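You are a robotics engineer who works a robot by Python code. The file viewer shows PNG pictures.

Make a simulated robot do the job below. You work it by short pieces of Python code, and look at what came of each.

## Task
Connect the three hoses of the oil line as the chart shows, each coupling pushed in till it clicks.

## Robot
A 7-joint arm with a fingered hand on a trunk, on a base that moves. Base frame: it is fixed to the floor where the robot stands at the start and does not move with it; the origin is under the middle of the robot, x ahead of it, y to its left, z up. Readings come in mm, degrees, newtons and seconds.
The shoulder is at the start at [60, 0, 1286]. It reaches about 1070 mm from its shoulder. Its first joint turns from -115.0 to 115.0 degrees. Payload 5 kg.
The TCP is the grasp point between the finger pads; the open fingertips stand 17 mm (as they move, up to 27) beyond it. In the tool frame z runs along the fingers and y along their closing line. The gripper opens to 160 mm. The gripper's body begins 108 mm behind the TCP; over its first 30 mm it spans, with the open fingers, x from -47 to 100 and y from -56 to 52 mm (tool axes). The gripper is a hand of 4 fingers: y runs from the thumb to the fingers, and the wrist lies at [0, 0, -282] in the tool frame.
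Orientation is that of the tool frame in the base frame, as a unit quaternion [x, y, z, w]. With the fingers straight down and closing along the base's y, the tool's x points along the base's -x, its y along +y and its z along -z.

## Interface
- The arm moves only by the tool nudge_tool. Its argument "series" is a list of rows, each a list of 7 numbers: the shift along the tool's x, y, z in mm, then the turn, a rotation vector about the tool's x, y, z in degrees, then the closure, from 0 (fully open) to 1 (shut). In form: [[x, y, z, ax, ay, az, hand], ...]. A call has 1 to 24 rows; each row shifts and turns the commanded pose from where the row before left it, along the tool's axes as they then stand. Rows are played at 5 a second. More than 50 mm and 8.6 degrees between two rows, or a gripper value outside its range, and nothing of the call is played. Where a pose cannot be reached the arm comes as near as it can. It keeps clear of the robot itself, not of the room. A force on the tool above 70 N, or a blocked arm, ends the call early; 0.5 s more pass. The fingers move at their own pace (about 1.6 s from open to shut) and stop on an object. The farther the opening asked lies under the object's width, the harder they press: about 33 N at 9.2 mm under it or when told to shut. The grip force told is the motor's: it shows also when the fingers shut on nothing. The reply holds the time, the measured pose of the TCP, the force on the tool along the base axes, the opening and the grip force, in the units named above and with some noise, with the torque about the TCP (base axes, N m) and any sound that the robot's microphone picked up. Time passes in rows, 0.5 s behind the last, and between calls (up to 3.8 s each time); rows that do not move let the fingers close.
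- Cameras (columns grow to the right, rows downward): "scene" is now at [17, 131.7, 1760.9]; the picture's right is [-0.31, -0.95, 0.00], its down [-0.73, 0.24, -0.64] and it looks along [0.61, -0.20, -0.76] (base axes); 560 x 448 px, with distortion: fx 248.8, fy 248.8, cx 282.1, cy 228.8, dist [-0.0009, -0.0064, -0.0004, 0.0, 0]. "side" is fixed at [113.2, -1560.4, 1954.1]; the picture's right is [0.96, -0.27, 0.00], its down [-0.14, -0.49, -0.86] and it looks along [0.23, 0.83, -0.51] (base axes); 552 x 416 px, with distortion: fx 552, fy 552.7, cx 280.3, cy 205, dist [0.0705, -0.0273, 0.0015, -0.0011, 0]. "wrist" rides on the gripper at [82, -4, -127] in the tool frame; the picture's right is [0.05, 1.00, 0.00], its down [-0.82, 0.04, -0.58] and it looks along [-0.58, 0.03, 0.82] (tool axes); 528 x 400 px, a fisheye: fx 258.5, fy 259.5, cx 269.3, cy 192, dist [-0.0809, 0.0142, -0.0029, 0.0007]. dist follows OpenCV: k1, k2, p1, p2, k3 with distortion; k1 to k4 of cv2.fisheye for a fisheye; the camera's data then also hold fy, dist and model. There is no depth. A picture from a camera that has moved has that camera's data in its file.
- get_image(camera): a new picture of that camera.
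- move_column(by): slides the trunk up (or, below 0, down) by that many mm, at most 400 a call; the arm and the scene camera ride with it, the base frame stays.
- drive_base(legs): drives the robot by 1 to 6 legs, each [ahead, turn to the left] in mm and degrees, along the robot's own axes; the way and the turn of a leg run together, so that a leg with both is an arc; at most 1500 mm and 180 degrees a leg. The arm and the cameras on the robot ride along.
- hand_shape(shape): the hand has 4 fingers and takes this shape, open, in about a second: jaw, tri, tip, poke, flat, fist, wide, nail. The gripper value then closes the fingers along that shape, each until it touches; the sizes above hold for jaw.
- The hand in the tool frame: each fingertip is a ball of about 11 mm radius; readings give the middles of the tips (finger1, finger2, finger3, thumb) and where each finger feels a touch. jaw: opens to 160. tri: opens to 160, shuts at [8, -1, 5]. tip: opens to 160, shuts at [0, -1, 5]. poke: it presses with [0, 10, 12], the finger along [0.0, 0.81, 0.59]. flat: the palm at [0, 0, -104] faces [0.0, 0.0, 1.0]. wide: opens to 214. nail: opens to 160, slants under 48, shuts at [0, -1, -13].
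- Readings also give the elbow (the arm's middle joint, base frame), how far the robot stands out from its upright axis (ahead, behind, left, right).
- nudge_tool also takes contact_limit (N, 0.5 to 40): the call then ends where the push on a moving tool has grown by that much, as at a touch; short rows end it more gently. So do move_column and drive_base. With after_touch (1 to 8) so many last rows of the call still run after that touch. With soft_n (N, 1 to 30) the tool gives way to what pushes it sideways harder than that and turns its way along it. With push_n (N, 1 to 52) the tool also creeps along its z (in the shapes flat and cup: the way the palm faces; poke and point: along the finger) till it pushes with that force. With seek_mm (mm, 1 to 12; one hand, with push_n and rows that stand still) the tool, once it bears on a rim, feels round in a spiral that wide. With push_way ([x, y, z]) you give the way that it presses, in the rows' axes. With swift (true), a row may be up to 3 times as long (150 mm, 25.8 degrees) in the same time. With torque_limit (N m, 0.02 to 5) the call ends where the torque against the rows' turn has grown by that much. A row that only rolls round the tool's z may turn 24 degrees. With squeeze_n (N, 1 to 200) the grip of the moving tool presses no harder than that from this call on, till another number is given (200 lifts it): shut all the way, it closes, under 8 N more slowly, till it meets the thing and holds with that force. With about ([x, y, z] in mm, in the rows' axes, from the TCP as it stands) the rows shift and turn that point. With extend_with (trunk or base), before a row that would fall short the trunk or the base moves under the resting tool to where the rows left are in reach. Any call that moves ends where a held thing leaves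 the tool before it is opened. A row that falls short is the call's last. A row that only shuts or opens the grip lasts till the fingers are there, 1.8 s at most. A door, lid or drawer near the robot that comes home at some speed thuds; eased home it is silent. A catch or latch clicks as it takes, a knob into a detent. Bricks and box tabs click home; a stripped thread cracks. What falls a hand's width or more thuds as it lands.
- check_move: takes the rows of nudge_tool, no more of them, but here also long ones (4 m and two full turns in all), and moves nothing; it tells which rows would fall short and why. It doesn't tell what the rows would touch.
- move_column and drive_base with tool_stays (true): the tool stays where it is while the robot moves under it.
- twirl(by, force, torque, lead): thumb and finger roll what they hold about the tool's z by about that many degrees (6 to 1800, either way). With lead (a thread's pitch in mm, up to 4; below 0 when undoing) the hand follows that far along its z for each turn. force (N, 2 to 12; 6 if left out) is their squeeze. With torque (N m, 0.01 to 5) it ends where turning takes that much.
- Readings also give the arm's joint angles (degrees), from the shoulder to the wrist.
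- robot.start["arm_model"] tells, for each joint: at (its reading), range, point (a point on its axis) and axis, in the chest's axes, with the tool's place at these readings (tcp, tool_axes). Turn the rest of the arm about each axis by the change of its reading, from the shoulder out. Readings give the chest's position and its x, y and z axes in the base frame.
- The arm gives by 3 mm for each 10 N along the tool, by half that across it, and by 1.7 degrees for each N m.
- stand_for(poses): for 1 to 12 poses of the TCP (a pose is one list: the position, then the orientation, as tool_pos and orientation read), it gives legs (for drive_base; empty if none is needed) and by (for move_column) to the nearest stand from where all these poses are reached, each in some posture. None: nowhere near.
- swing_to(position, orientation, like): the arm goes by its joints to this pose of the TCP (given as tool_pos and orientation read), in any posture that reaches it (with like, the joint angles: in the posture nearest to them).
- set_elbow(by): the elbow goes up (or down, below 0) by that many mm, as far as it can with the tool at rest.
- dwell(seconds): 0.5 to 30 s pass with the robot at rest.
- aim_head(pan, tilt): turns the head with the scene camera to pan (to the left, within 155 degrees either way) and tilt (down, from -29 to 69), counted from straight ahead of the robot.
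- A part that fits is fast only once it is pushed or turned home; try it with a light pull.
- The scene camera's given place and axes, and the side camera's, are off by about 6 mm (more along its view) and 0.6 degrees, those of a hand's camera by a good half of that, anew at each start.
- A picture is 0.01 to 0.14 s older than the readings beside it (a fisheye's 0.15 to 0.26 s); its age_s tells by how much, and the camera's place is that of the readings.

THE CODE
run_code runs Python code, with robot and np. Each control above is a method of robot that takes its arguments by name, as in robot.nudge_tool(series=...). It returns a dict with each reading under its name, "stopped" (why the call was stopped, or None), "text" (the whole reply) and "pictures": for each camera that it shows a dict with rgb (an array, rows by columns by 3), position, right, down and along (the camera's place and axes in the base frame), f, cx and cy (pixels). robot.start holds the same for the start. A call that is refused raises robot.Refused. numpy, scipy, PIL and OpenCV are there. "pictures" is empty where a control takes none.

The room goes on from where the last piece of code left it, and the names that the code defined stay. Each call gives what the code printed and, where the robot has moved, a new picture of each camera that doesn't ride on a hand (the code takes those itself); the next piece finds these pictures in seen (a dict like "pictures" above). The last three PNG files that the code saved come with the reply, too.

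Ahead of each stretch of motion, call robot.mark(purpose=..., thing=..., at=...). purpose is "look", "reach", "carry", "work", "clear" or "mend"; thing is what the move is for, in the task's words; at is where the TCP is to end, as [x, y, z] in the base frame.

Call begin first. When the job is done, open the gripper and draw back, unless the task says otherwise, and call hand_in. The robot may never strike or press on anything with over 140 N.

Request:
begin()

```text
The code runs in /workdir/runs/start0.
t: 0.0
tool_pos: [272.5, -273.1, 1228.8]
orientation: [0.0, 1.0, 0.0, 0.0]
contact_force: [-0.4, -0.3, 1.0]
wrist_torque: [-0.01, 0.01, -0.01]
width: 160.1
grip_force: 0.0
shape: jaw
fingertips: [[30.1, 89.7, 7.1], [0.2, 89.8, 7.0], [-30.6, 90.2, 7.0], [1.1, -93.0, 4.7]]
joint angles: [7.1, -10.7, -41.0, 128.2, -27.6, 70.7, -153.1]
elbow: [16.2, -21.2, 1670.9]
trunk travel left (down, up): [-895.0, 95.0]
robot x, y, heading: [2.1, 1.2, 0.1]
stands out: [337.0, 302.0, 345.0, 381.0]
chest position: [-0.3, -0.3, 1286.1]
chest axes: [[1.0, 0.0, 0.0], [0.0, 1.0, 0.0], [0.0, 0.0, 1.0]]
head pan, tilt: [-17.9, 49.9]
at 0 s; pictures: scene, side
```

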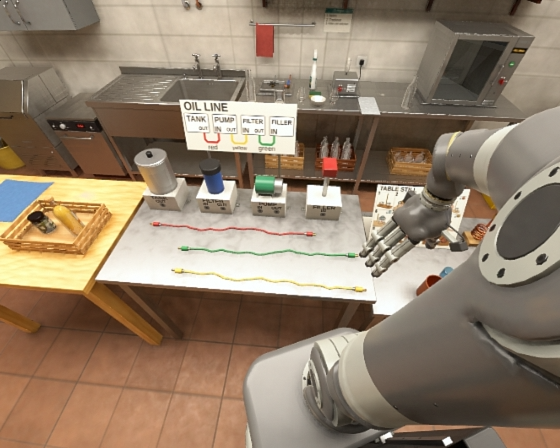

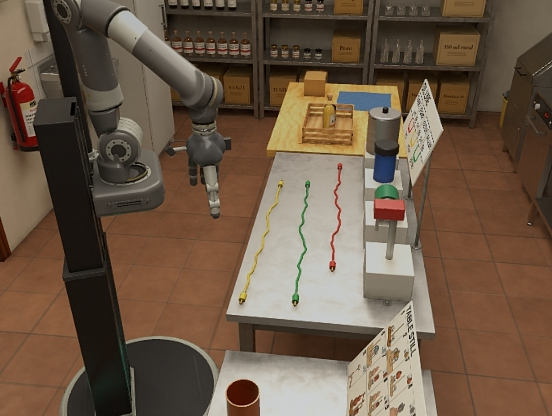

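```python
import cv2, numpy as np
from PIL import Image
print(robot.start.keys())
for k,v in robot.start.items():
    if k not in ('pictures',):
        print(k, v)
for k,v in robot.start['pictures'].items():
    print(k, {a:b for a,b in v.items() if a!='rgb'})
def crop(p,box,s,name):
    im=Image.fromarray(p['rgb']).crop(box)
    im=im.resize((int(im.width*s),int(im.height*s)),Image.BICUBIC); im.save(name)
P=robot.start['pictures']
crop(P['scene'],(120,85,380,310),5,'a.png')
crop(P['side'],(210,70,460,340),4,'b.png')
w=robot.get_image(camera='wrist')
print(w.keys())
```

```text
dict_keys(['stopped', 'text', 't', 'tool_pos', 'orientation', 'contact_force', 'wrist_torque', 'width', 'grip_force', 'shape', 'fingertips', 'joint angles', 'elbow', 'trunk travel left (down, up)', 'robot x, y, heading', 'stands out', 'chest position', 'chest axes', 'head pan, tilt', 'pictures', 'arm_model'])
stopped None
text t: 0.0
tool_pos: [272.5, -273.1, 1228.8]
orientation: [0.0, 1.0, 0.0, 0.0]
contact_force: [-0.4, -0.3, 1.0]
wrist_torque: [-0.01, 0.01, -0.01]
width: 160.1
grip_force: 0.0
shape: jaw
fingertips: [[30.1, 89.7, 7.1], [0.2, 89.8, 7.0], [-30.6, 90.2, 7.0], [1.1, -93.0, 4.7]]
joint angles: [7.1, -10.7, -41.0, 128.2, -27.6, 70.7, -153.1]
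elbow: [16.2, -21.2, 1670.9]
trunk travel left (down, up): [-895.0, 95.0]
robot x, y, heading: [2.1, 1.2, 0.1]
stands out: [337.0, 302.0, 345.0, 381.0]
chest position: [-0.3, -0.3, 1286.1]
chest axes: [[1.0, 0.0, 0.0], [0.0, 1.0, 0.0], [0.0, 0.0, 1.0]]
head pan, tilt: [-17.9, 49.9]
t 0.0
tool_pos [272.5, -273.1, 1228.8]
orientation [0.0, 1.0, 0.0, 0.0]
contact_force [-0.4, -0.3, 1.0]
wrist_torque [-0.01, 0.01, -0.01]
width 160.1
grip_force 0.0
shape jaw
fingertips [[30.1, 89.7, 7.1], [0.2, 89.8, 7.0], [-30.6, 90.2, 7.0], [1.1, -93.0, 4.7]]
joint angles [7.1, -10.7, -41.0, 128.2, -27.6, 70.7, -153.1]
elbow [16.2, -21.2, 1670.9]
trunk travel left (down, up) [-895.0, 95.0]
robot x, y, heading [2.1, 1.2, 0.1]
stands out [337.0, 302.0, 345.0, 381.0]
chest position [-0.3, -0.3, 1286.1]
chest axes [[1.0, 0.0, 0.0], [0.0, 1.0, 0.0], [0.0, 0.0, 1.0]]
head pan, tilt [-17.9, 49.9]
arm_model {'at': [7.06, -10.66, -41.04, 128.17, -27.6, 70.73, -153.12], 'range': [[-112.0, 112.0], [-18.0, 155.0], [-147.0, 147.0], [2.0, 147.0], [-164.0, 164.0], [-164.0, 164.0], [-172.0, 172.0]], 'point': [[60.0, 0.0, -99.9], [60.0, 0.0, 0.1], [38.7, 2.6, 114.1], [14.8, -20.6, 385.8], [104.2, -113.2, 357.1], [272.1, -273.1, 224.1], [272.1, -273.1, 154.1]], 'axis': [[0.0, 0.0, -1.0], [0.123, 0.9924, 0.0], [-0.1836, 0.0228, 0.9827], [0.7331, 0.6692, 0.1215], [0.6283, -0.598, -0.4976], [0.7724, 0.3914, -0.5002], [0.0, 0.0, -1.0]], 'slides': [False, False, False, False, False, False, False], 'tcp': [272.1, -273.1, -57.6], 'tool_axes': [[-1.0, 0.0002, 0.0], [0.0002, 1.0, 0.0], [0.0, 0.0, -1.0]]}
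scene {'position': array([  17. ,  131.7, 1760.9]), 'right': array([-0.3074, -0.9516,  0.    ]), 'down': array([-0.7278,  0.2351, -0.6442]), 'along': array([ 0.613 , -0.198 , -0.7648]), 'f': 248.8, 'cx': 282.1, 'cy': 228.8, 'fy': 248.8, 'dist': array([-0.0009, -0.0064, -0.0004,  0.    ,  0.    ]), 'model': 'radial', 'age_s': 0.027}
wrist {'position': array([ 190.2, -278.1, 1354.8]), 'right': array([-5.160e-02,  9.987e-01, -1.000e-04]), 'down': array([0.8154, 0.0422, 0.5773]), 'along': array([ 0.5766,  0.0297, -0.8165]), 'f': 258.5, 'cx': 269.3, 'cy': 192.0, 'fy': 259.5, 'dist': array([-0.0809,  0.0142, -0.0029,  0.0007]), 'model': 'fisheye', 'age_s': 0.166}
side {'position': array([  113.2, -1560.4,  1954.1]), 'right': array([ 0.9625, -0.2712,  0.    ]), 'down': array([-0.1371, -0.4866, -0.8628]), 'along': array([ 0.2339,  0.8305, -0.5056]), 'f': 552.0, 'cx': 280.3, 'cy': 205.0, 'fy': 552.7, 'dist': array([ 0.0705, -0.0273,  0.0015, -0.0011,  0.    ]), 'model': 'radial', 'age_s': 0.037}
dict_keys(['stopped', 'text', 'taken', 'pictures'])
at 0 s; pictures: a.png, b.png
```

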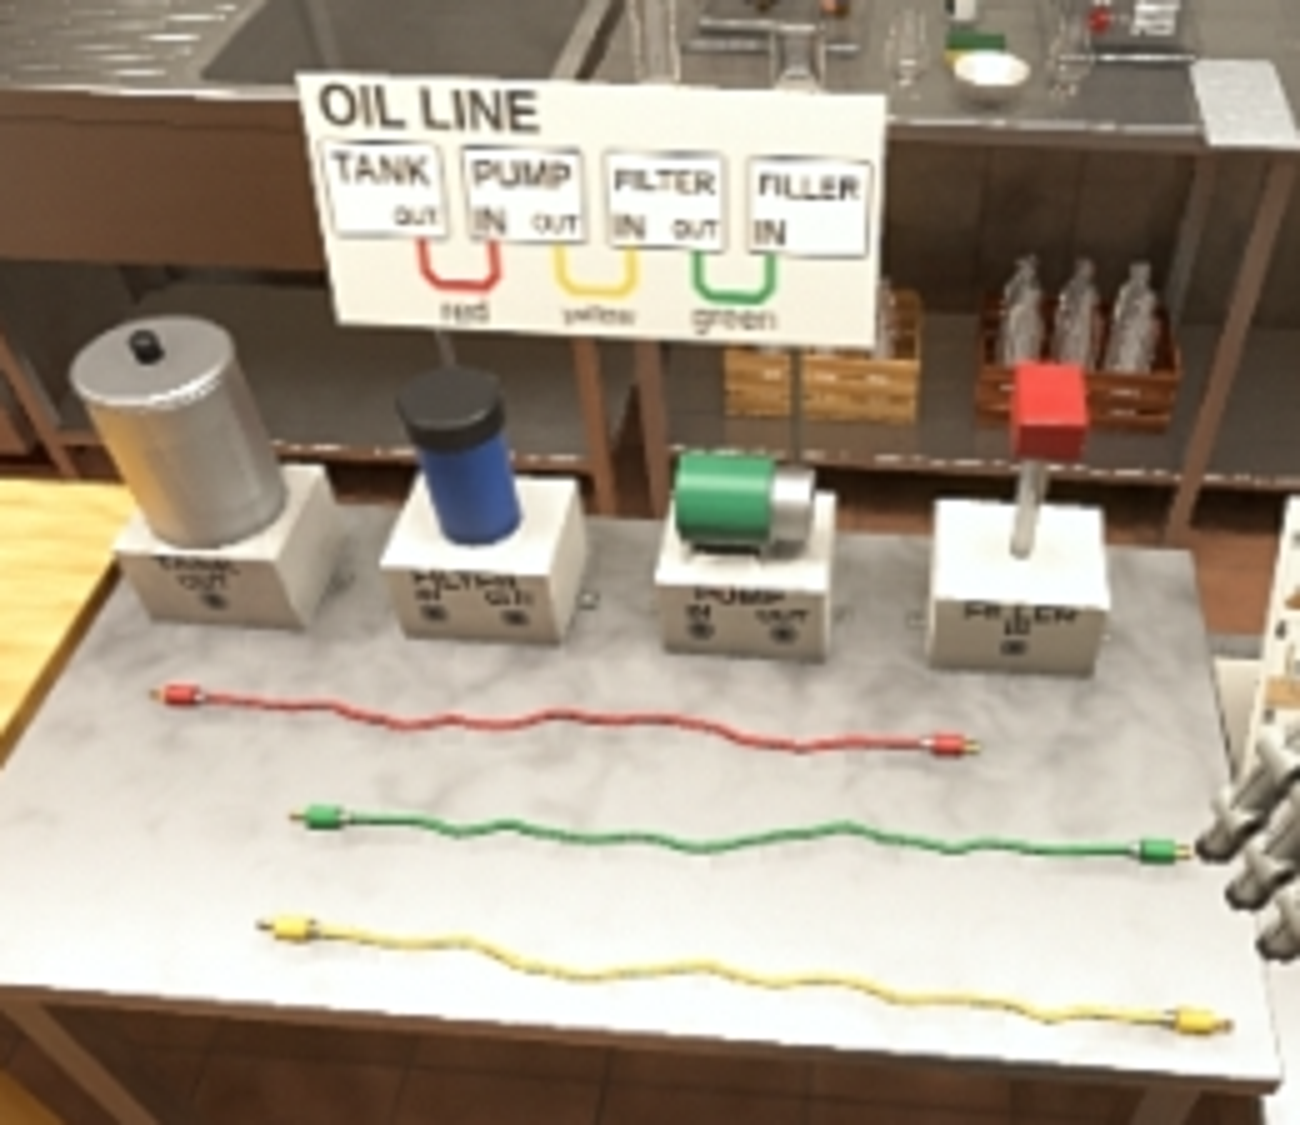

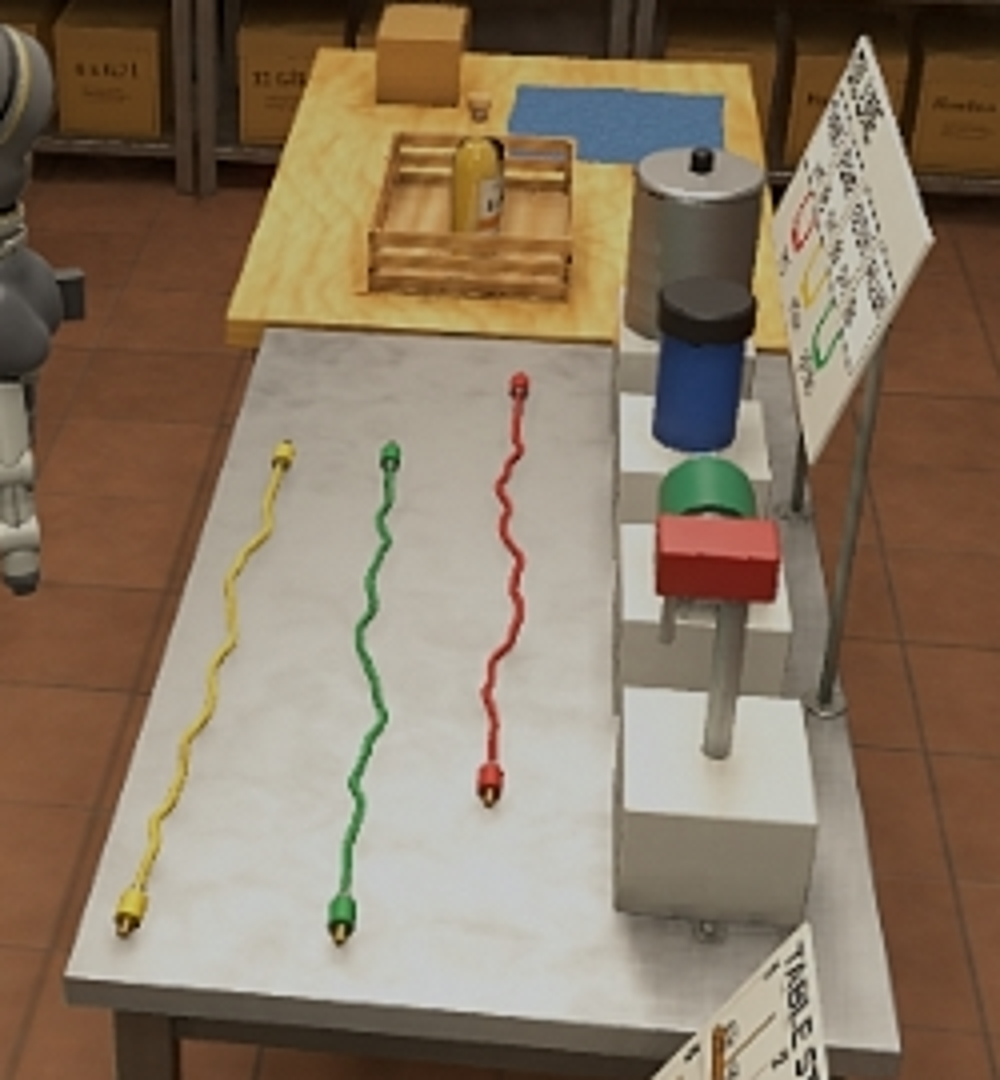

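```python
from scipy.spatial.transform import Rotation as Rot
def Kmat(p): return np.array([[p['f'],0,p['cx']],[0,p.get('fy',p['f']),p['cy']],[0,0,1.]])
def ray(p,uv):
    pts=np.array(uv,float).reshape(-1,1,2)
    if p['model']=='fisheye':
        n=cv2.fisheye.undistortPoints(pts,Kmat(p),np.array(p['dist'],float)[:4].reshape(4,1)).reshape(-1,2)
    else:
        n=cv2.undistortPoints(pts,Kmat(p),np.array(p['dist'],float)).reshape(-1,2)
    d=n[:,0:1]*p['right']+n[:,1:2]*p['down']+p['along']
    d/=np.linalg.norm(d,axis=1,keepdims=True)
    return d[0] if np.ndim(uv)==1 else d
def proj(p,X):
    X=np.array(X,float); one=X.ndim==1; X=X.reshape(-1,3)-p['position']
    c=np.stack([X@p['right'],X@p['down'],X@p['along']],1).reshape(-1,1,3)
    if p['model']=='fisheye':
        u,_=cv2.fisheye.projectPoints(c,np.zeros(3),np.zeros(3),Kmat(p),np.array(p['dist'],float)[:4].reshape(4,1))
    else:
        u,_=cv2.projectPoints(c,np.zeros(3),np.zeros(3),Kmat(p),np.array(p['dist'],float))
    u=u.reshape(-1,2); return u[0] if one else u
def tri(obs):
    A=np.zeros((3,3));b=np.zeros(3)
    for p,uv in obs:
        d=ray(p,uv);M=np.eye(3)-np.outer(d,d);A+=M;b+=M@p['position']
    X=np.linalg.solve(A,b)
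    return X,[float(np.linalg.norm(np.cross(X-p['position'],ray(p,uv)))) for p,uv in obs]
def hit(p,uv,axis,val):
    d=ray(p,uv);t=(val-p['position'][axis])/d[axis];return p['position']+t*d
def avg_img(cam,n=6):
    ps=[robot.get_image(camera=cam)['pictures'][cam] for _ in range(n)]
    q=dict(ps[-1]); q['rgb']=np.mean([p['rgb'].astype(float) for p in ps],0).round().astype(np.uint8); return q
np.set_printoptions(precision=1,suppress=True)
S0=avg_img('scene');D0=avg_img('side');W0=avg_img('wrist')
# a.png coordinates -> pixels
A=lambda x,y:((x+.5)/5+120-.5,(y+.5)/5+85-.5)
B=lambda x,y:((x+.5)/4+210-.5,(y+.5)/4+70-.5)
for n,a,b in [('redL',(181,695),(520,385)),('redR',(948,744),(490,778)),('grnL',(323,817),(391,456)),('grnR',(1159,851),(342,913)),('yelL',(292,928),(284,455)),('yelR',(1196,1021),(131,906)),
 ('filler top FR',(1110,607),(624,810)),('filler top BR',(1102,510),(817,821)),('filler top FL',(931,598),(625,688)),('filler bottom FR',(1091,675),(617,910)),('table FR',(1279,1075),(65,975)),('table BR',(1192,551),(899,1050)),('tank knob',(146,340),(702,155))]:
    print(n,tri([(S0,A(*a)),(D0,B(*b))]))
crop(W0,(0,0,528,400),2,'c.png')
crop(S0,(135,180,255,230),10,'a.png');crop(S0,(240,180,360,230),10,'b.png')
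```

```text
redL (array([951.1, 465.1, 872.8]), [4.9406065959581635, 4.940606595958381])
redR (array([ 666.2, -207. ,  877.2]), [4.188189388256494, 4.188189388256734])
grnL (array([762.2, 345.2, 873.8]), [5.454436477342193, 5.454436477342203])
grnR (array([ 500.9, -334.5,  877.3]), [4.1692130940588195, 4.169213094058874])
yelL (array([655.6, 377. , 873.8]), [6.120575607911837, 6.120575607911919])
yelR (array([ 350.1, -285.2,  879. ]), [4.562069544775807, 4.56206954477597])
filler top FR (array([ 705.8, -375. ,  961.8]), [1.940468051605407, 1.9404680516054402])
filler top BR (array([ 831.6, -428.4,  963.6]), [4.184799404996361, 4.1847994049964585])
filler top FL (array([ 770.9, -225.5,  959. ]), [2.9138965052703516, 2.913896505270563])
filler bottom FR (array([ 707.9, -374.8,  867.5]), [1.8985255364571925, 1.8985255364572426])
table FR (array([ 293.3, -329.6,  864.9]), [1.9465955670856427, 1.9465955670855297])
table BR (array([ 840.4, -559.7,  862.6]), [1.709716753819964, 1.7097167538196603])
tank knob (array([1106.7,  393.4, 1147.4]), [3.699890523360666, 3.6998905233608967])
at 0 s; pictures: c.png, a.png, b.png
```

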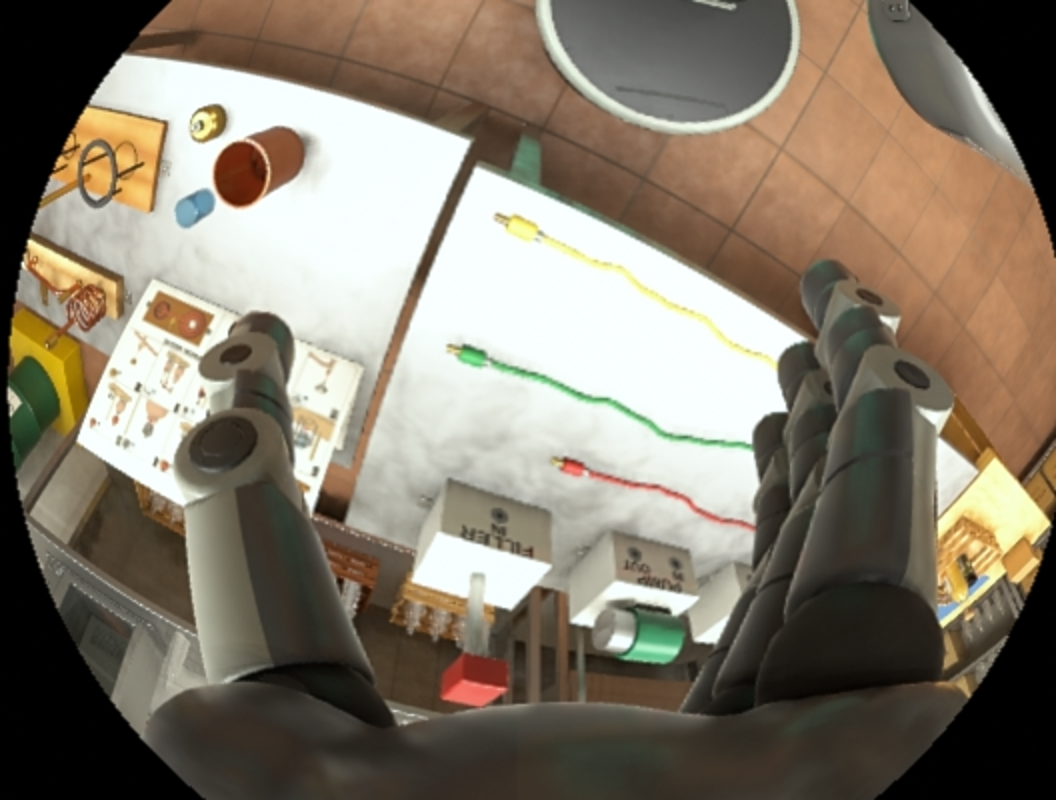

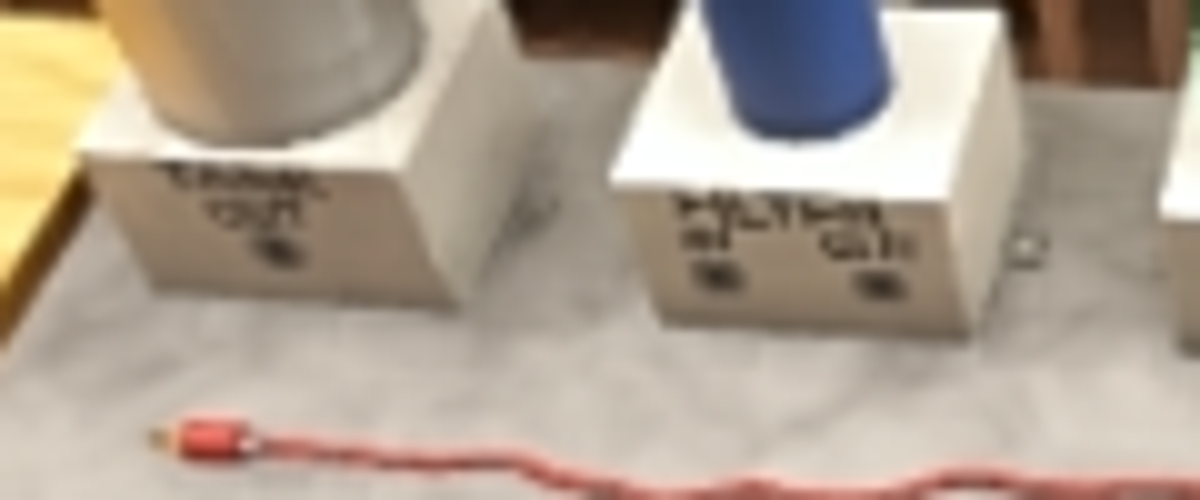

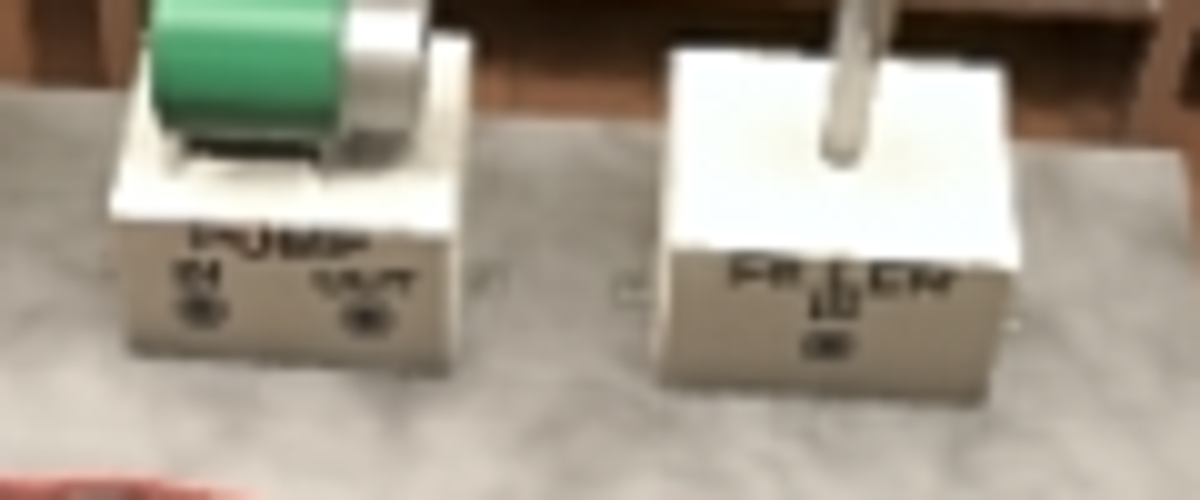

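```python
th=np.radians(-22.8)
U=np.array([np.cos(th),np.sin(th),0]);V=np.array([-np.sin(th),np.cos(th),0]);Z=np.array([0,0,1.])
def uvz(X): X=np.array(X);return np.array([X@U,X@V,X[2]])
def xyz(u,v,z): return u*U+v*V+z*Z
C=lambda x,y:((x+.5)/2-.5,(y+.5)/2-.5)
for n,a,b,c in [('redR',(948,744),(490,778),(572,466)),('grnR',(1159,851),(342,913),(473,356)),('yelR',(1196,1021),(131,906),(521,227)),
 ('filler top FR',(1110,607),(624,810),(412,577)),('filler top FL',(931,598),(625,688),(551,564)),('filler bottom FR',(1091,675),(617,910),(449,479)),('table FR',(1279,1075),(65,975),(477,166))]:
    X,e=tri([(S0,A(*a)),(D0,B(*b)),(W0,C(*c))]);print(n,uvz(X),np.round(e,1), uvz(tri([(S0,A(*a)),(W0,C(*c))])[0]), uvz(tri([(D0,B(*b)),(W0,C(*c))])[0]))
A1=lambda x,y:((x+.5)/10+135-.5,(y+.5)/10+180-.5)
A2=lambda x,y:((x+.5)/10+240-.5,(y+.5)/10+180-.5)
for n,uv in [('tankBL',A1(155,288)),('tankBR',A1(462,305)),('filtBL',A1(662,323)),('filtBR',A1(970,338)),('pumpBL',A2(130,352)),('pumpBR',A2(448,373)),('fillBL',A2(662,385)),('fillBR',A2(985,400))]:
    print(n,uvz(hit(S0,uv,2,865)))
def hitu(p,uv,u):
    d=ray(p,uv);t=(u-p['position']@U)/(d@U);return p['position']+t*d
for n,uv in [('tankOUT',A1(280,252)),('filtIN',A1(717,276)),('filtOUT',A1(880,286)),('pumpIN',A2(201,311)),('pumpOUT',A2(367,319)),('fillIN',A2(828,345))]:
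    print(n,uvz(hitu(S0,uv,797)))
for n,a in [('redL',(181,695)),('redLtip',(150,694)),('redR',(948,744)),('redRtip',(980,746)),('grnL',(323,817)),('grnLtip',(290,817)),('grnR',(1159,851)),('grnRtip',(1195,852)),('yelL',(292,928)),('yelLtip',(258,926)),('yelR',(1196,1021)),('yelRtip',(1233,1026))]:
    print(n,uvz(hit(S0,A(*a),2,877)))
print('table FL',uvz(hit(D0,B(267,328),2,865)),'wood', uvz(hit(D0,B(228,320),2,865)))
crop(W0,(200,85,330,300),6,'a.png')
crop(D0,(230,270,320,315),12,'b.png')
```

```text
redR [693.4  65.5 874.2] [1.2 7.5 6.5] [697.5  65.  864.5] [693.7  65.  875.1]
grnR [ 590.  -115.3  875.8] [2.  6.4 4.4] [ 588.9 -117.   872.3] [ 590.8 -114.7  875.9]
yelR [ 431.7 -129.1  878.5] [2.4 6.9 4.7] [ 430.6 -131.   873.2] [ 432.7 -129.7  880.3]
filler top FR [800.5 -86.4 989.7] [29.6 13.3 37. ] [ 774.1  -81.9 1017.3] [ 801.7 -107.1 1012.2]
filler top FL [798.5  88.1 956.8] [2.1 5.7 5.8] [808.7  89.1 944.9] [797.8  85.2 959.3]
filler bottom FR [796.9 -72.1 865.4] [0.4 4.3 4.6] [802.  -73.3 857.6] [796.8 -71.9 865.1]
table FR [ 396.1 -192.5  865.1] [1.6 4.6 5.6] [ 395.4 -194.2  860.8] [ 396. -194.  867.]
tankBL [794.1 870.  865. ]
tankBR [795.7 710.8 865. ]
filtBL [792.  606.8 865. ]
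filtBR [795.  451.2 865. ]
pumpBL [794.5 345.7 865. ]
pumpBR [793.8 188.  865. ]
fillBL [794.8  83.2 865. ]
fillBR [798.2 -73.5 865. ]
tankOUT [797.  794.9 893.8]
filtIN [797.  572.8 896. ]
filtOUT [797.  491.4 896. ]
pumpIN [797.  308.6 894.6]
pumpOUT [797.  227.7 896.2]
fillIN [797.    6.5 897.9]
redL [687.3 789.7 877. ]
redLtip [686.  819.5 877. ]
redR [689.6  65.7 877. ]
redRtip [689.7  36.6 877. ]
grnL [560.7 607.8 877. ]
grnLtip [558.3 636.5 877. ]
grnR [ 587.  -115.7  877. ]
grnRtip [ 588.6 -146.2  877. ]
yelL [450.3 595.5 877. ]
yelLtip [449.7 623.8 877. ]
yelR [ 429.8 -129.5  877. ]
yelRtip [ 427.9 -157.4  877. ]
table FL [401.5 936.3 865. ] wood [353.1 952.7 865. ]
at 0 s; pictures: a.png, b.png
```

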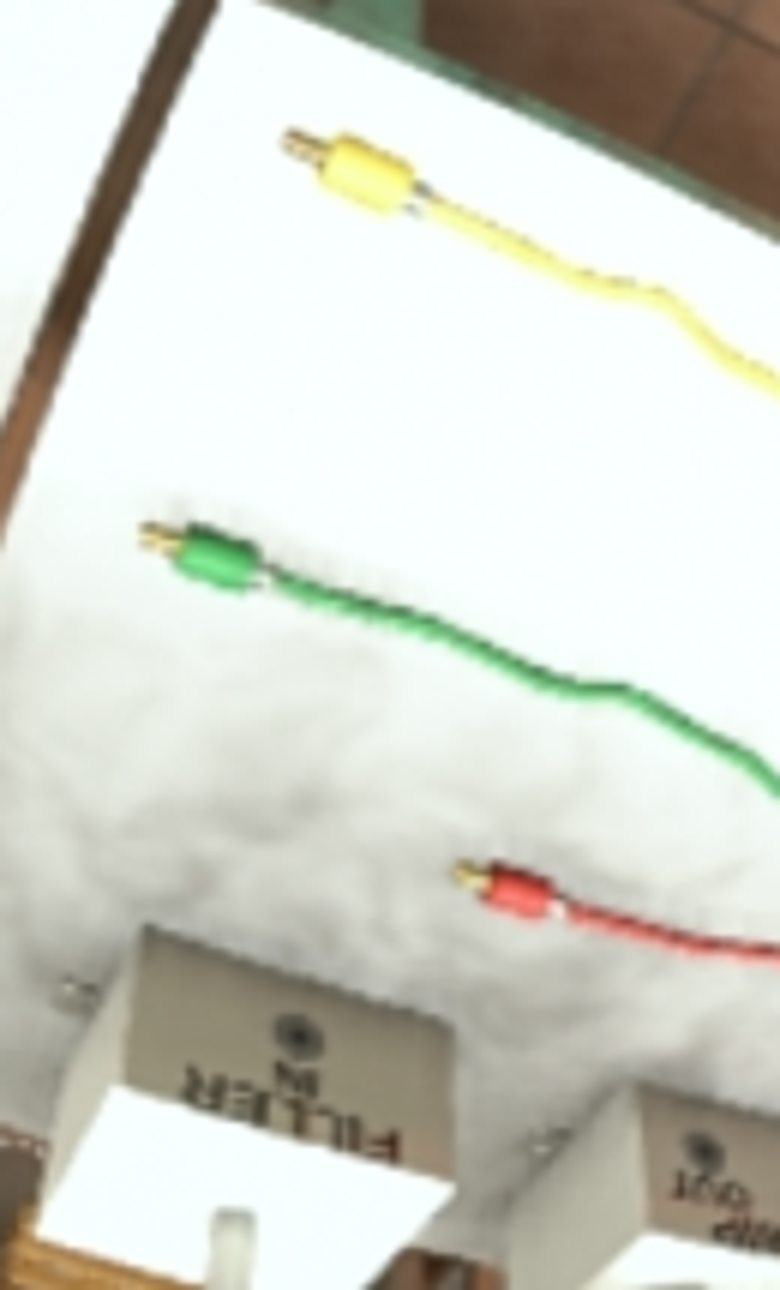

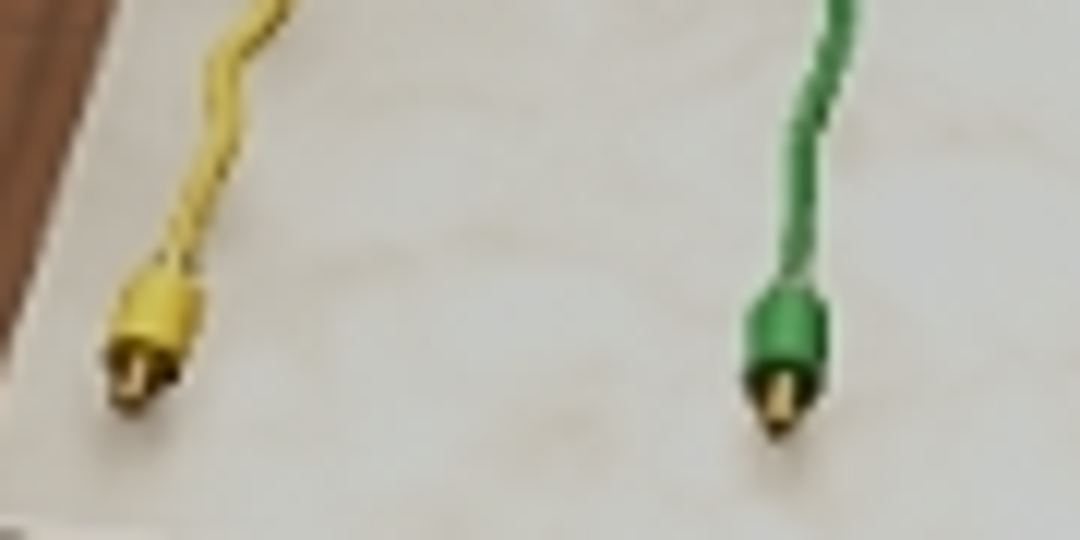

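```python
robot.mark(purpose='reach',thing='red hose, left coupling',at=[float(a) for a in xyz(687,790,877)])
r=robot.hand_shape(shape='tip')
print(r['text'])
W=avg_img('wrist',3);crop(W,(0,0,528,400),2,'c.png')
crop(avg_img('scene',3),(340,160,490,300),6,'a.png')
```

```text
t: 0.9
tool_pos: [272.6, -273.1, 1228.8]
orientation: [0.0, 1.0, 0.0, 0.0]
contact_force: [0.0, -0.1, -0.1]
wrist_torque: [0.01, 0.01, -0.02]
width: 160.1
grip_force: 0.0
shape: tip
fingertips: [[29.7, 124.0, -14.3], [0.2, 89.8, 7.0], [-31.0, 124.2, -14.3], [0.2, -92.2, 3.8]]
joint angles: [7.1, -10.7, -41.0, 128.2, -27.6, 70.7, -153.1]
elbow: [16.2, -21.2, 1670.9]
trunk travel left (down, up): [-895.0, 95.0]
robot x, y, heading: [2.1, 1.2, 0.1]
stands out: [337.0, 302.0, 345.0, 382.0]
chest position: [-0.3, -0.3, 1286.1]
chest axes: [[1.0, 0.0, 0.0], [0.0, 1.0, 0.0], [0.0, 0.0, 1.0]]
head pan, tilt: [-17.9, 49.9]
at 1 s; pictures: scene, side, c.png, a.png
```

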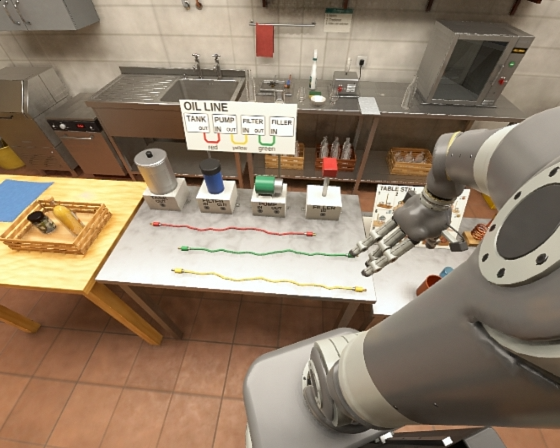

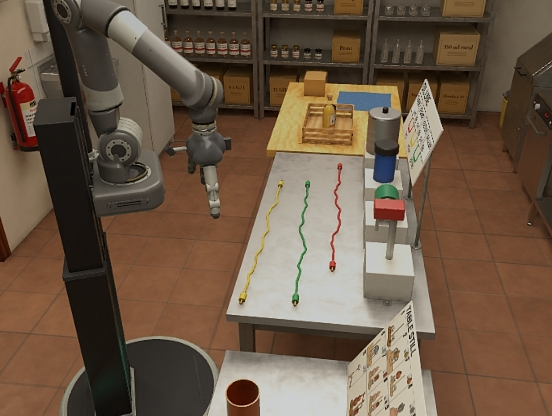

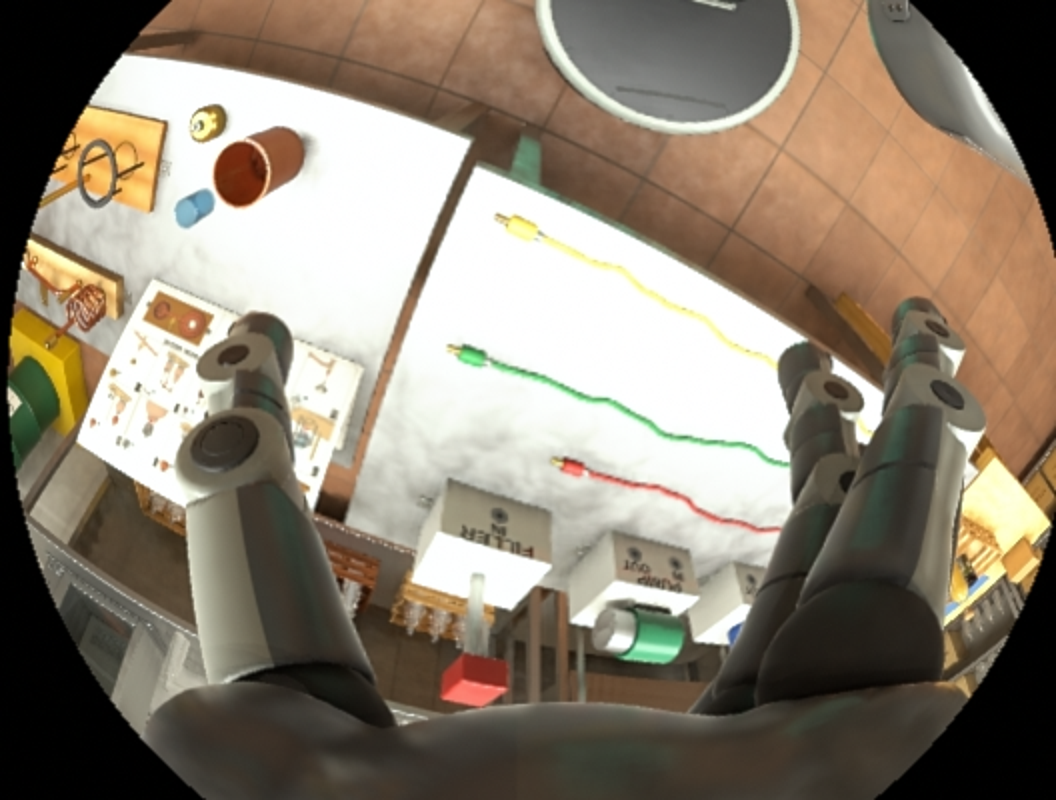

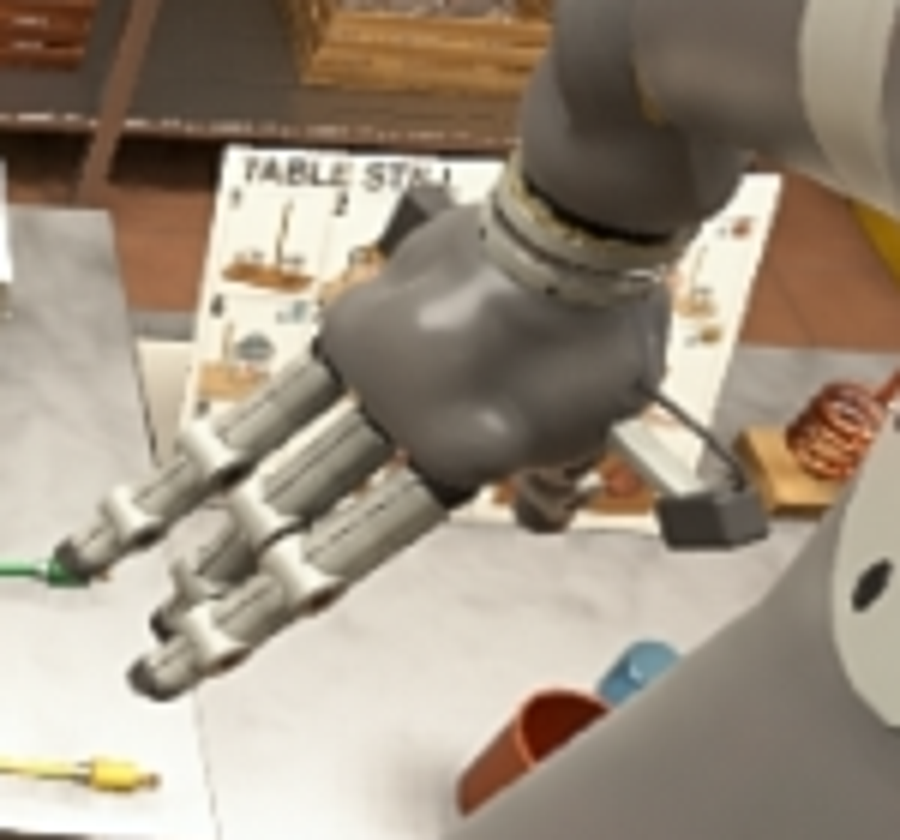

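```python
PIN=np.array([0,-1,5.])
def Rgrip(psi,t=48,phi=6):
    # psi: direction of coupling's nose, deg from U toward V
    p=np.radians(psi);a=np.cos(p)*U+np.sin(p)*V;l=np.cross(Z,a);t=np.radians(t)
    R=np.stack([np.cos(t)*a+np.sin(t)*Z,-l,np.sin(t)*a-np.cos(t)*Z],1)
    return Rot.from_rotvec(-np.radians(phi)*a).as_matrix()@R
def pose(u,v,z,psi,t=48,phi=6):
    R=Rgrip(psi,t,phi);return xyz(u,v,z)-R@PIN,R
def plist(p,R): return [float(a) for a in p]+[float(a) for a in Rot.from_matrix(R).as_quat()]
picks={'redL':(687,790,90),'redR':(690,66,-90),'grnL':(561,608,90),'grnR':(588,-116,-90),'yelL':(450,596,90),'yelR':(430,-130,-90)}
ports={'tankOUT':793,'filtIN':571,'filtOUT':490,'pumpIN':308,'pumpOUT':227,'fillIN':6}
PS=[plist(*pose(u,v,878,ps)) for u,v,ps in picks.values()]+[plist(*pose(782,v,895,0)) for v in ports.values()]
r=robot.stand_for(poses=PS);print(r)
AM=robot.start['arm_model']
def fk(q):
    T=np.eye(4);pts=[]
    for i in range(7):
        ax=np.array(AM['axis'][i]);pt=np.array(AM['point'][i])
        pts.append((T@np.r_[pt,1])[:3])
        R=Rot.from_rotvec(np.radians(q[i]-AM['at'][i])*ax/np.linalg.norm(ax)).as_matrix()
        M=np.eye(4);M[:3,:3]=R;M[:3,3]=pt-R@pt;T=T@M
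    return (T@np.r_[AM['tcp'],1])[:3],T[:3,:3]@np.array(AM['tool_axes']).T,pts
print(fk(AM['at']))
print(fk([0,0,0,0,0,0,0]))
```

```text
{'stopped': None, 'text': 'legs: [[0.0, 53.1], [375.0, 0.0], [0.0, -53.1]]\nby: 0.0', 'legs': [[0.0, 53.1], [375.0, 0.0], [0.0, -53.1]], 'by': 0.0, 'pictures': {}}
(array([ 272.1, -273.1,  -57.6]), array([[-1.,  0.,  0.],
       [ 0.,  1.,  0.],
       [ 0.,  0., -1.]]), [array([ 60. ,   0. , -99.9]), array([60. ,  0. ,  0.1]), array([ 38.7,   2.6, 114.1]), array([ 14.8, -20.6, 385.8]), array([ 104.2, -113.2,  357.1]), array([ 272.1, -273.1,  224.1]), array([ 272.1, -273.1,  154.1])])
(array([  60. ,   -0.1, 1061.8]), array([[-0., -1.,  0.],
       [ 1., -0.,  0.],
       [-0.,  0.,  1.]]), [array([ 60. ,   0. , -99.9]), array([60. ,  0. ,  0.1]), array([ 60. ,  -0. , 116.1]), array([ 99.5,  -0.1, 387. ]), array([ 60. ,   0. , 512.8]), array([ 60. ,  -0.1, 780.1]), array([ 60. ,  -0.1, 850.1])])
at 1 s; pictures: scene, side
```

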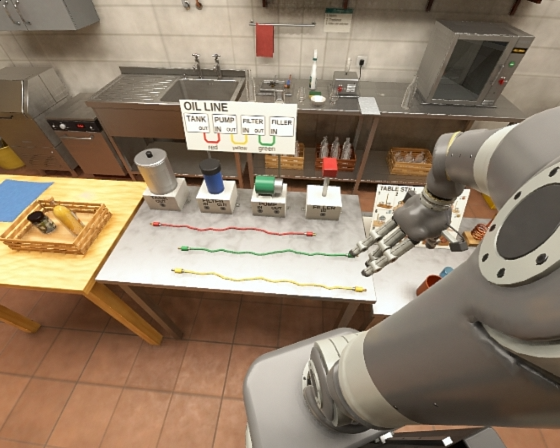

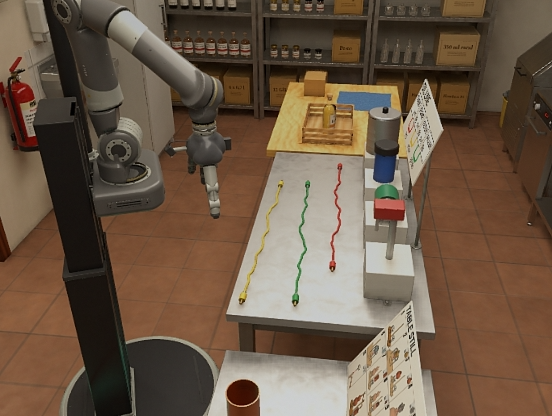

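```python
from scipy.optimize import least_squares
from scipy.spatial.transform import Slerp
RG=np.array(AM['range'])
def ik(p,R,q0,chest,Rc,w=0.02):
    pl=Rc.T@(p-chest);Rl=Rc.T@R
    mid=RG.mean(1);half=(RG[:,1]-RG[:,0])/2
    def f(q):
        a,b,_=fk(q)
        return np.r_[a-pl,300*Rot.from_matrix(b@Rl.T).as_rotvec(),w*(q-q0),0.5*((q-mid)/half)**5]
    s=least_squares(f,np.clip(q0,RG[:,0]+.1,RG[:,1]-.1),bounds=(RG[:,0],RG[:,1]))
    return s.x,np.linalg.norm(s.fun[:6])
def simseq(u0,v0,head,zc=1286):
    chest=xyz(u0,v0,zc);Rc=Rot.from_euler('z',head-22.8,degrees=True).as_matrix()
    seq=[('redL','tankOUT'),('redR','pumpIN'),('grnL','filtOUT'),('grnR','fillIN'),('yelL','filtIN'),('yelR','pumpOUT')]
    q=np.array([-20,40,0,90,0,0,0.]);cur=np.array([687,790,878,90.])
    q,e=ik(*pose(*cur),q,chest,Rc,0.001)
    for a,b in seq:
        for n,tg in [(a,np.array([picks[a][0],picks[a][1],878,picks[a][2]])),(b,np.array([782,ports[b],895,0]))]:
            em=0
            for s in np.linspace(0,1,7)[1:]:
                q,e=ik(*pose(*(cur+(tg-cur)*s)),q,chest,Rc);em=max(em,e)
            cur=tg;el=uvz(Rc@fk(q)[2][3]+chest)
            print(n,q,round(em,1),el)
simseq(40,340,0)
```

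```text
redL [  5.7  81.1  44.5  78.9   8.5  20.6 -20.4] 0.0 [ 487.4  328.8 1317.8]
tankOUT [-16.9  87.9  54.9  66.7  74.9 -77.3  34.2] 0.0 [ 461.3  483.7 1277.4]
redR [ 29.1  76.6  35.4  79.7 111.8 -93.1  74.9] 0.0 [ 446.4  173.2 1344.4]
pumpIN [ 36.3  68.8  39.4 110.4  34.  -51.   43.8] 0.0 [ 414.2  139.8 1397.5]
grnL [ 40.   81.6  51.5 113.2 -34.2  10.9   5.3] 0.0 [ 415.9  115.4 1318. ]
filtOUT [ 18.9  74.9  46.6 105.   53.5 -67.5  44.2] 0.0 [ 469.2  243.5 1360.9]
grnR [ 50.7  72.3  33.4  91.1  93.6 -80.8  68.2] 0.0 [ 356.6   60.8 1372.3]
fillIN [ 64.1  73.9  41.   91.8   5.8 -14.7  26.8] 0.0 [ 289.2    9.4 1364.5]
yelL [ 42.5  77.2  44.5 130.5 -24.7  -5.9   1.6] 0.0 [ 401.4  101.2 1344.4]
filtIN [ 14.5  83.5  55.9  98.7  59.1 -77.7  39.6] 0.0 [ 482.8  274.9 1308.1]
yelR [ 68.7  67.5  34.2 115.2  78.5 -84.1  80.8] 0.0 [ 255.2    3.5 1403.8]
pumpOUT [ 45.7  69.2  39.5 108.8  25.8 -43.   39.4] 0.0 [ 378.1   91.  1395.1]
at 1 s; pictures: none, as the robot has not moved
```

```python
for uv in [(172,143),(150,172),(3,262),(217,380),(62,400)]:
    print(uv,uvz(hit(D0,uv,2,0)))
crop(D0,(0,0,280,416),3,'a.png')
```

```text
(172, 143) [-757.9 2848.6    0. ]
(150, 172) [-766.9 2293.1   -0. ]
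(3, 262) [-1234.8  1061.2     0. ]
(217, 380) [207.1 329.4   0. ]
(62, 400) [-432.3  148.8    0. ]
at 1 s; pictures: a.png
```

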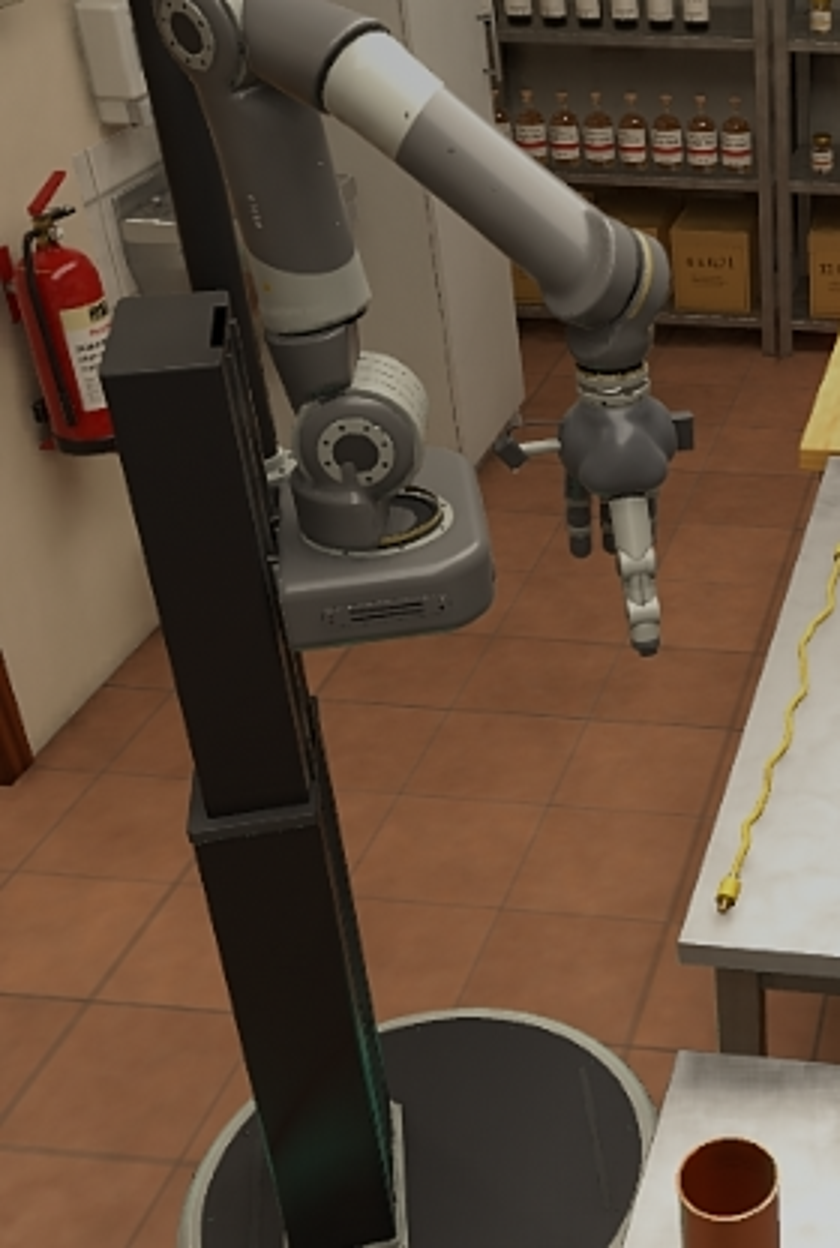

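```python
robot.mark(purpose='reach',thing='red hose, left coupling',at=[float(a) for a in xyz(687,790,877)])
r=robot.drive_base(legs=[[0,60.5],[340,0],[0,-83.3]])
print(r['text']);last=r
print(uvz(list(r['robot x, y, heading'][:2])+[0]))
```

```text
t: 9.2
tool_pos: [319.2, -51.0, 1228.2]
orientation: [0.186, 0.982, 0.0, 0.0]
contact_force: [-0.5, 0.4, -0.4]
wrist_torque: [-0.04, 0.01, 0.03]
width: 160.1
grip_force: 0.0
shape: tip
fingertips: [[30.3, 121.7, -12.0], [0.2, 89.8, 7.0], [-29.7, 121.8, -12.3], [0.2, -92.2, 3.8]]
joint angles: [7.1, -10.7, -41.1, 128.2, -27.6, 70.7, -153.2]
elbow: [173.3, 278.7, 1674.1]
trunk travel left (down, up): [-895.0, 95.0]
robot x, y, heading: [167.8, 304.9, -21.8]
stands out: [336.0, 302.0, 345.0, 382.0]
chest position: [167.1, 302.7, 1285.5]
chest axes: [[0.93, -0.3676, 0.0], [0.3676, 0.93, 0.0001], [0.0, -0.0001, 1.0]]
head pan, tilt: [-17.9, 49.9]
[ 36.5 346.1   0. ]
at 9 s; pictures: scene, side
```

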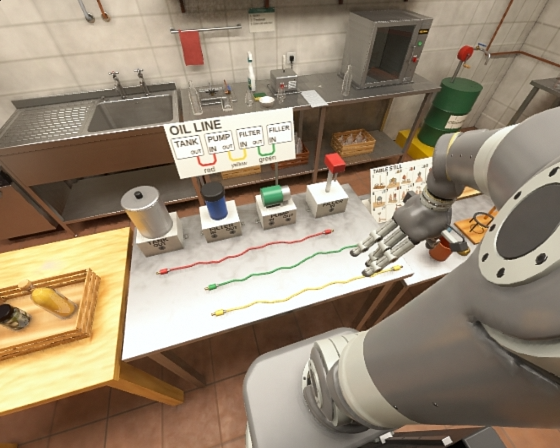

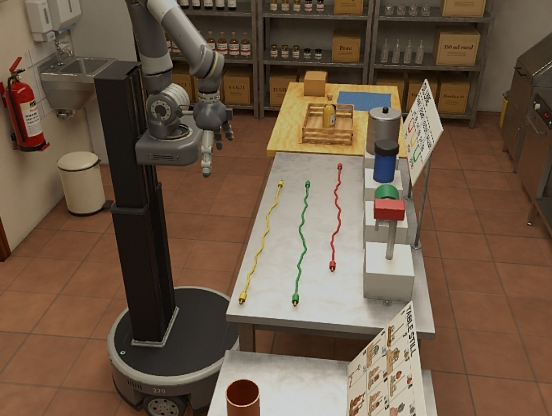

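```python
S1=avg_img('scene');W1=avg_img('wrist')
crop(S1,(125,190,365,330),5,'a.png');crop(W1,(200,85,400,330),5,'b.png')
for n,(u,v,ps) in picks.items(): print(n,(proj(S1,xyz(u,v,877))-[125,190]+.5)*5-.5,(proj(W1,xyz(u,v,877))-[200,85]+.5)*5-.5)
for n,v in ports.items(): print(n,(proj(S1,xyz(797,v,895))-[125,190]+.5)*5-.5,(proj(W1,xyz(797,v,895))-[200,85]+.5)*5-.5)
```

```text
redL [193.3 408.2] [1311.1  727.7]
redR [1015.3  208.5] [274.9 723.5]
grnL [436.9 485.5] [1225.1  574.6]
grnR [1248.   247.5] [-94.5 539.5]
yelL [471.  615.4] [1282.3  409.6]
yelR [1362.   389.4] [-160.1  231.2]
tankOUT [182.9 290.6] [1254.9  851.9]
filtIN [444.5 232.4] [1042.   874.4]
filtOUT [535.3 212.2] [944.5 881.5]
pumpIN [730.6 168.7] [683.3 891.4]
pumpOUT [814.  150.1] [550.1 891.7]
fillIN [1030.9  101.7] [160.9 874.8]
at 9 s; pictures: a.png, b.png
```

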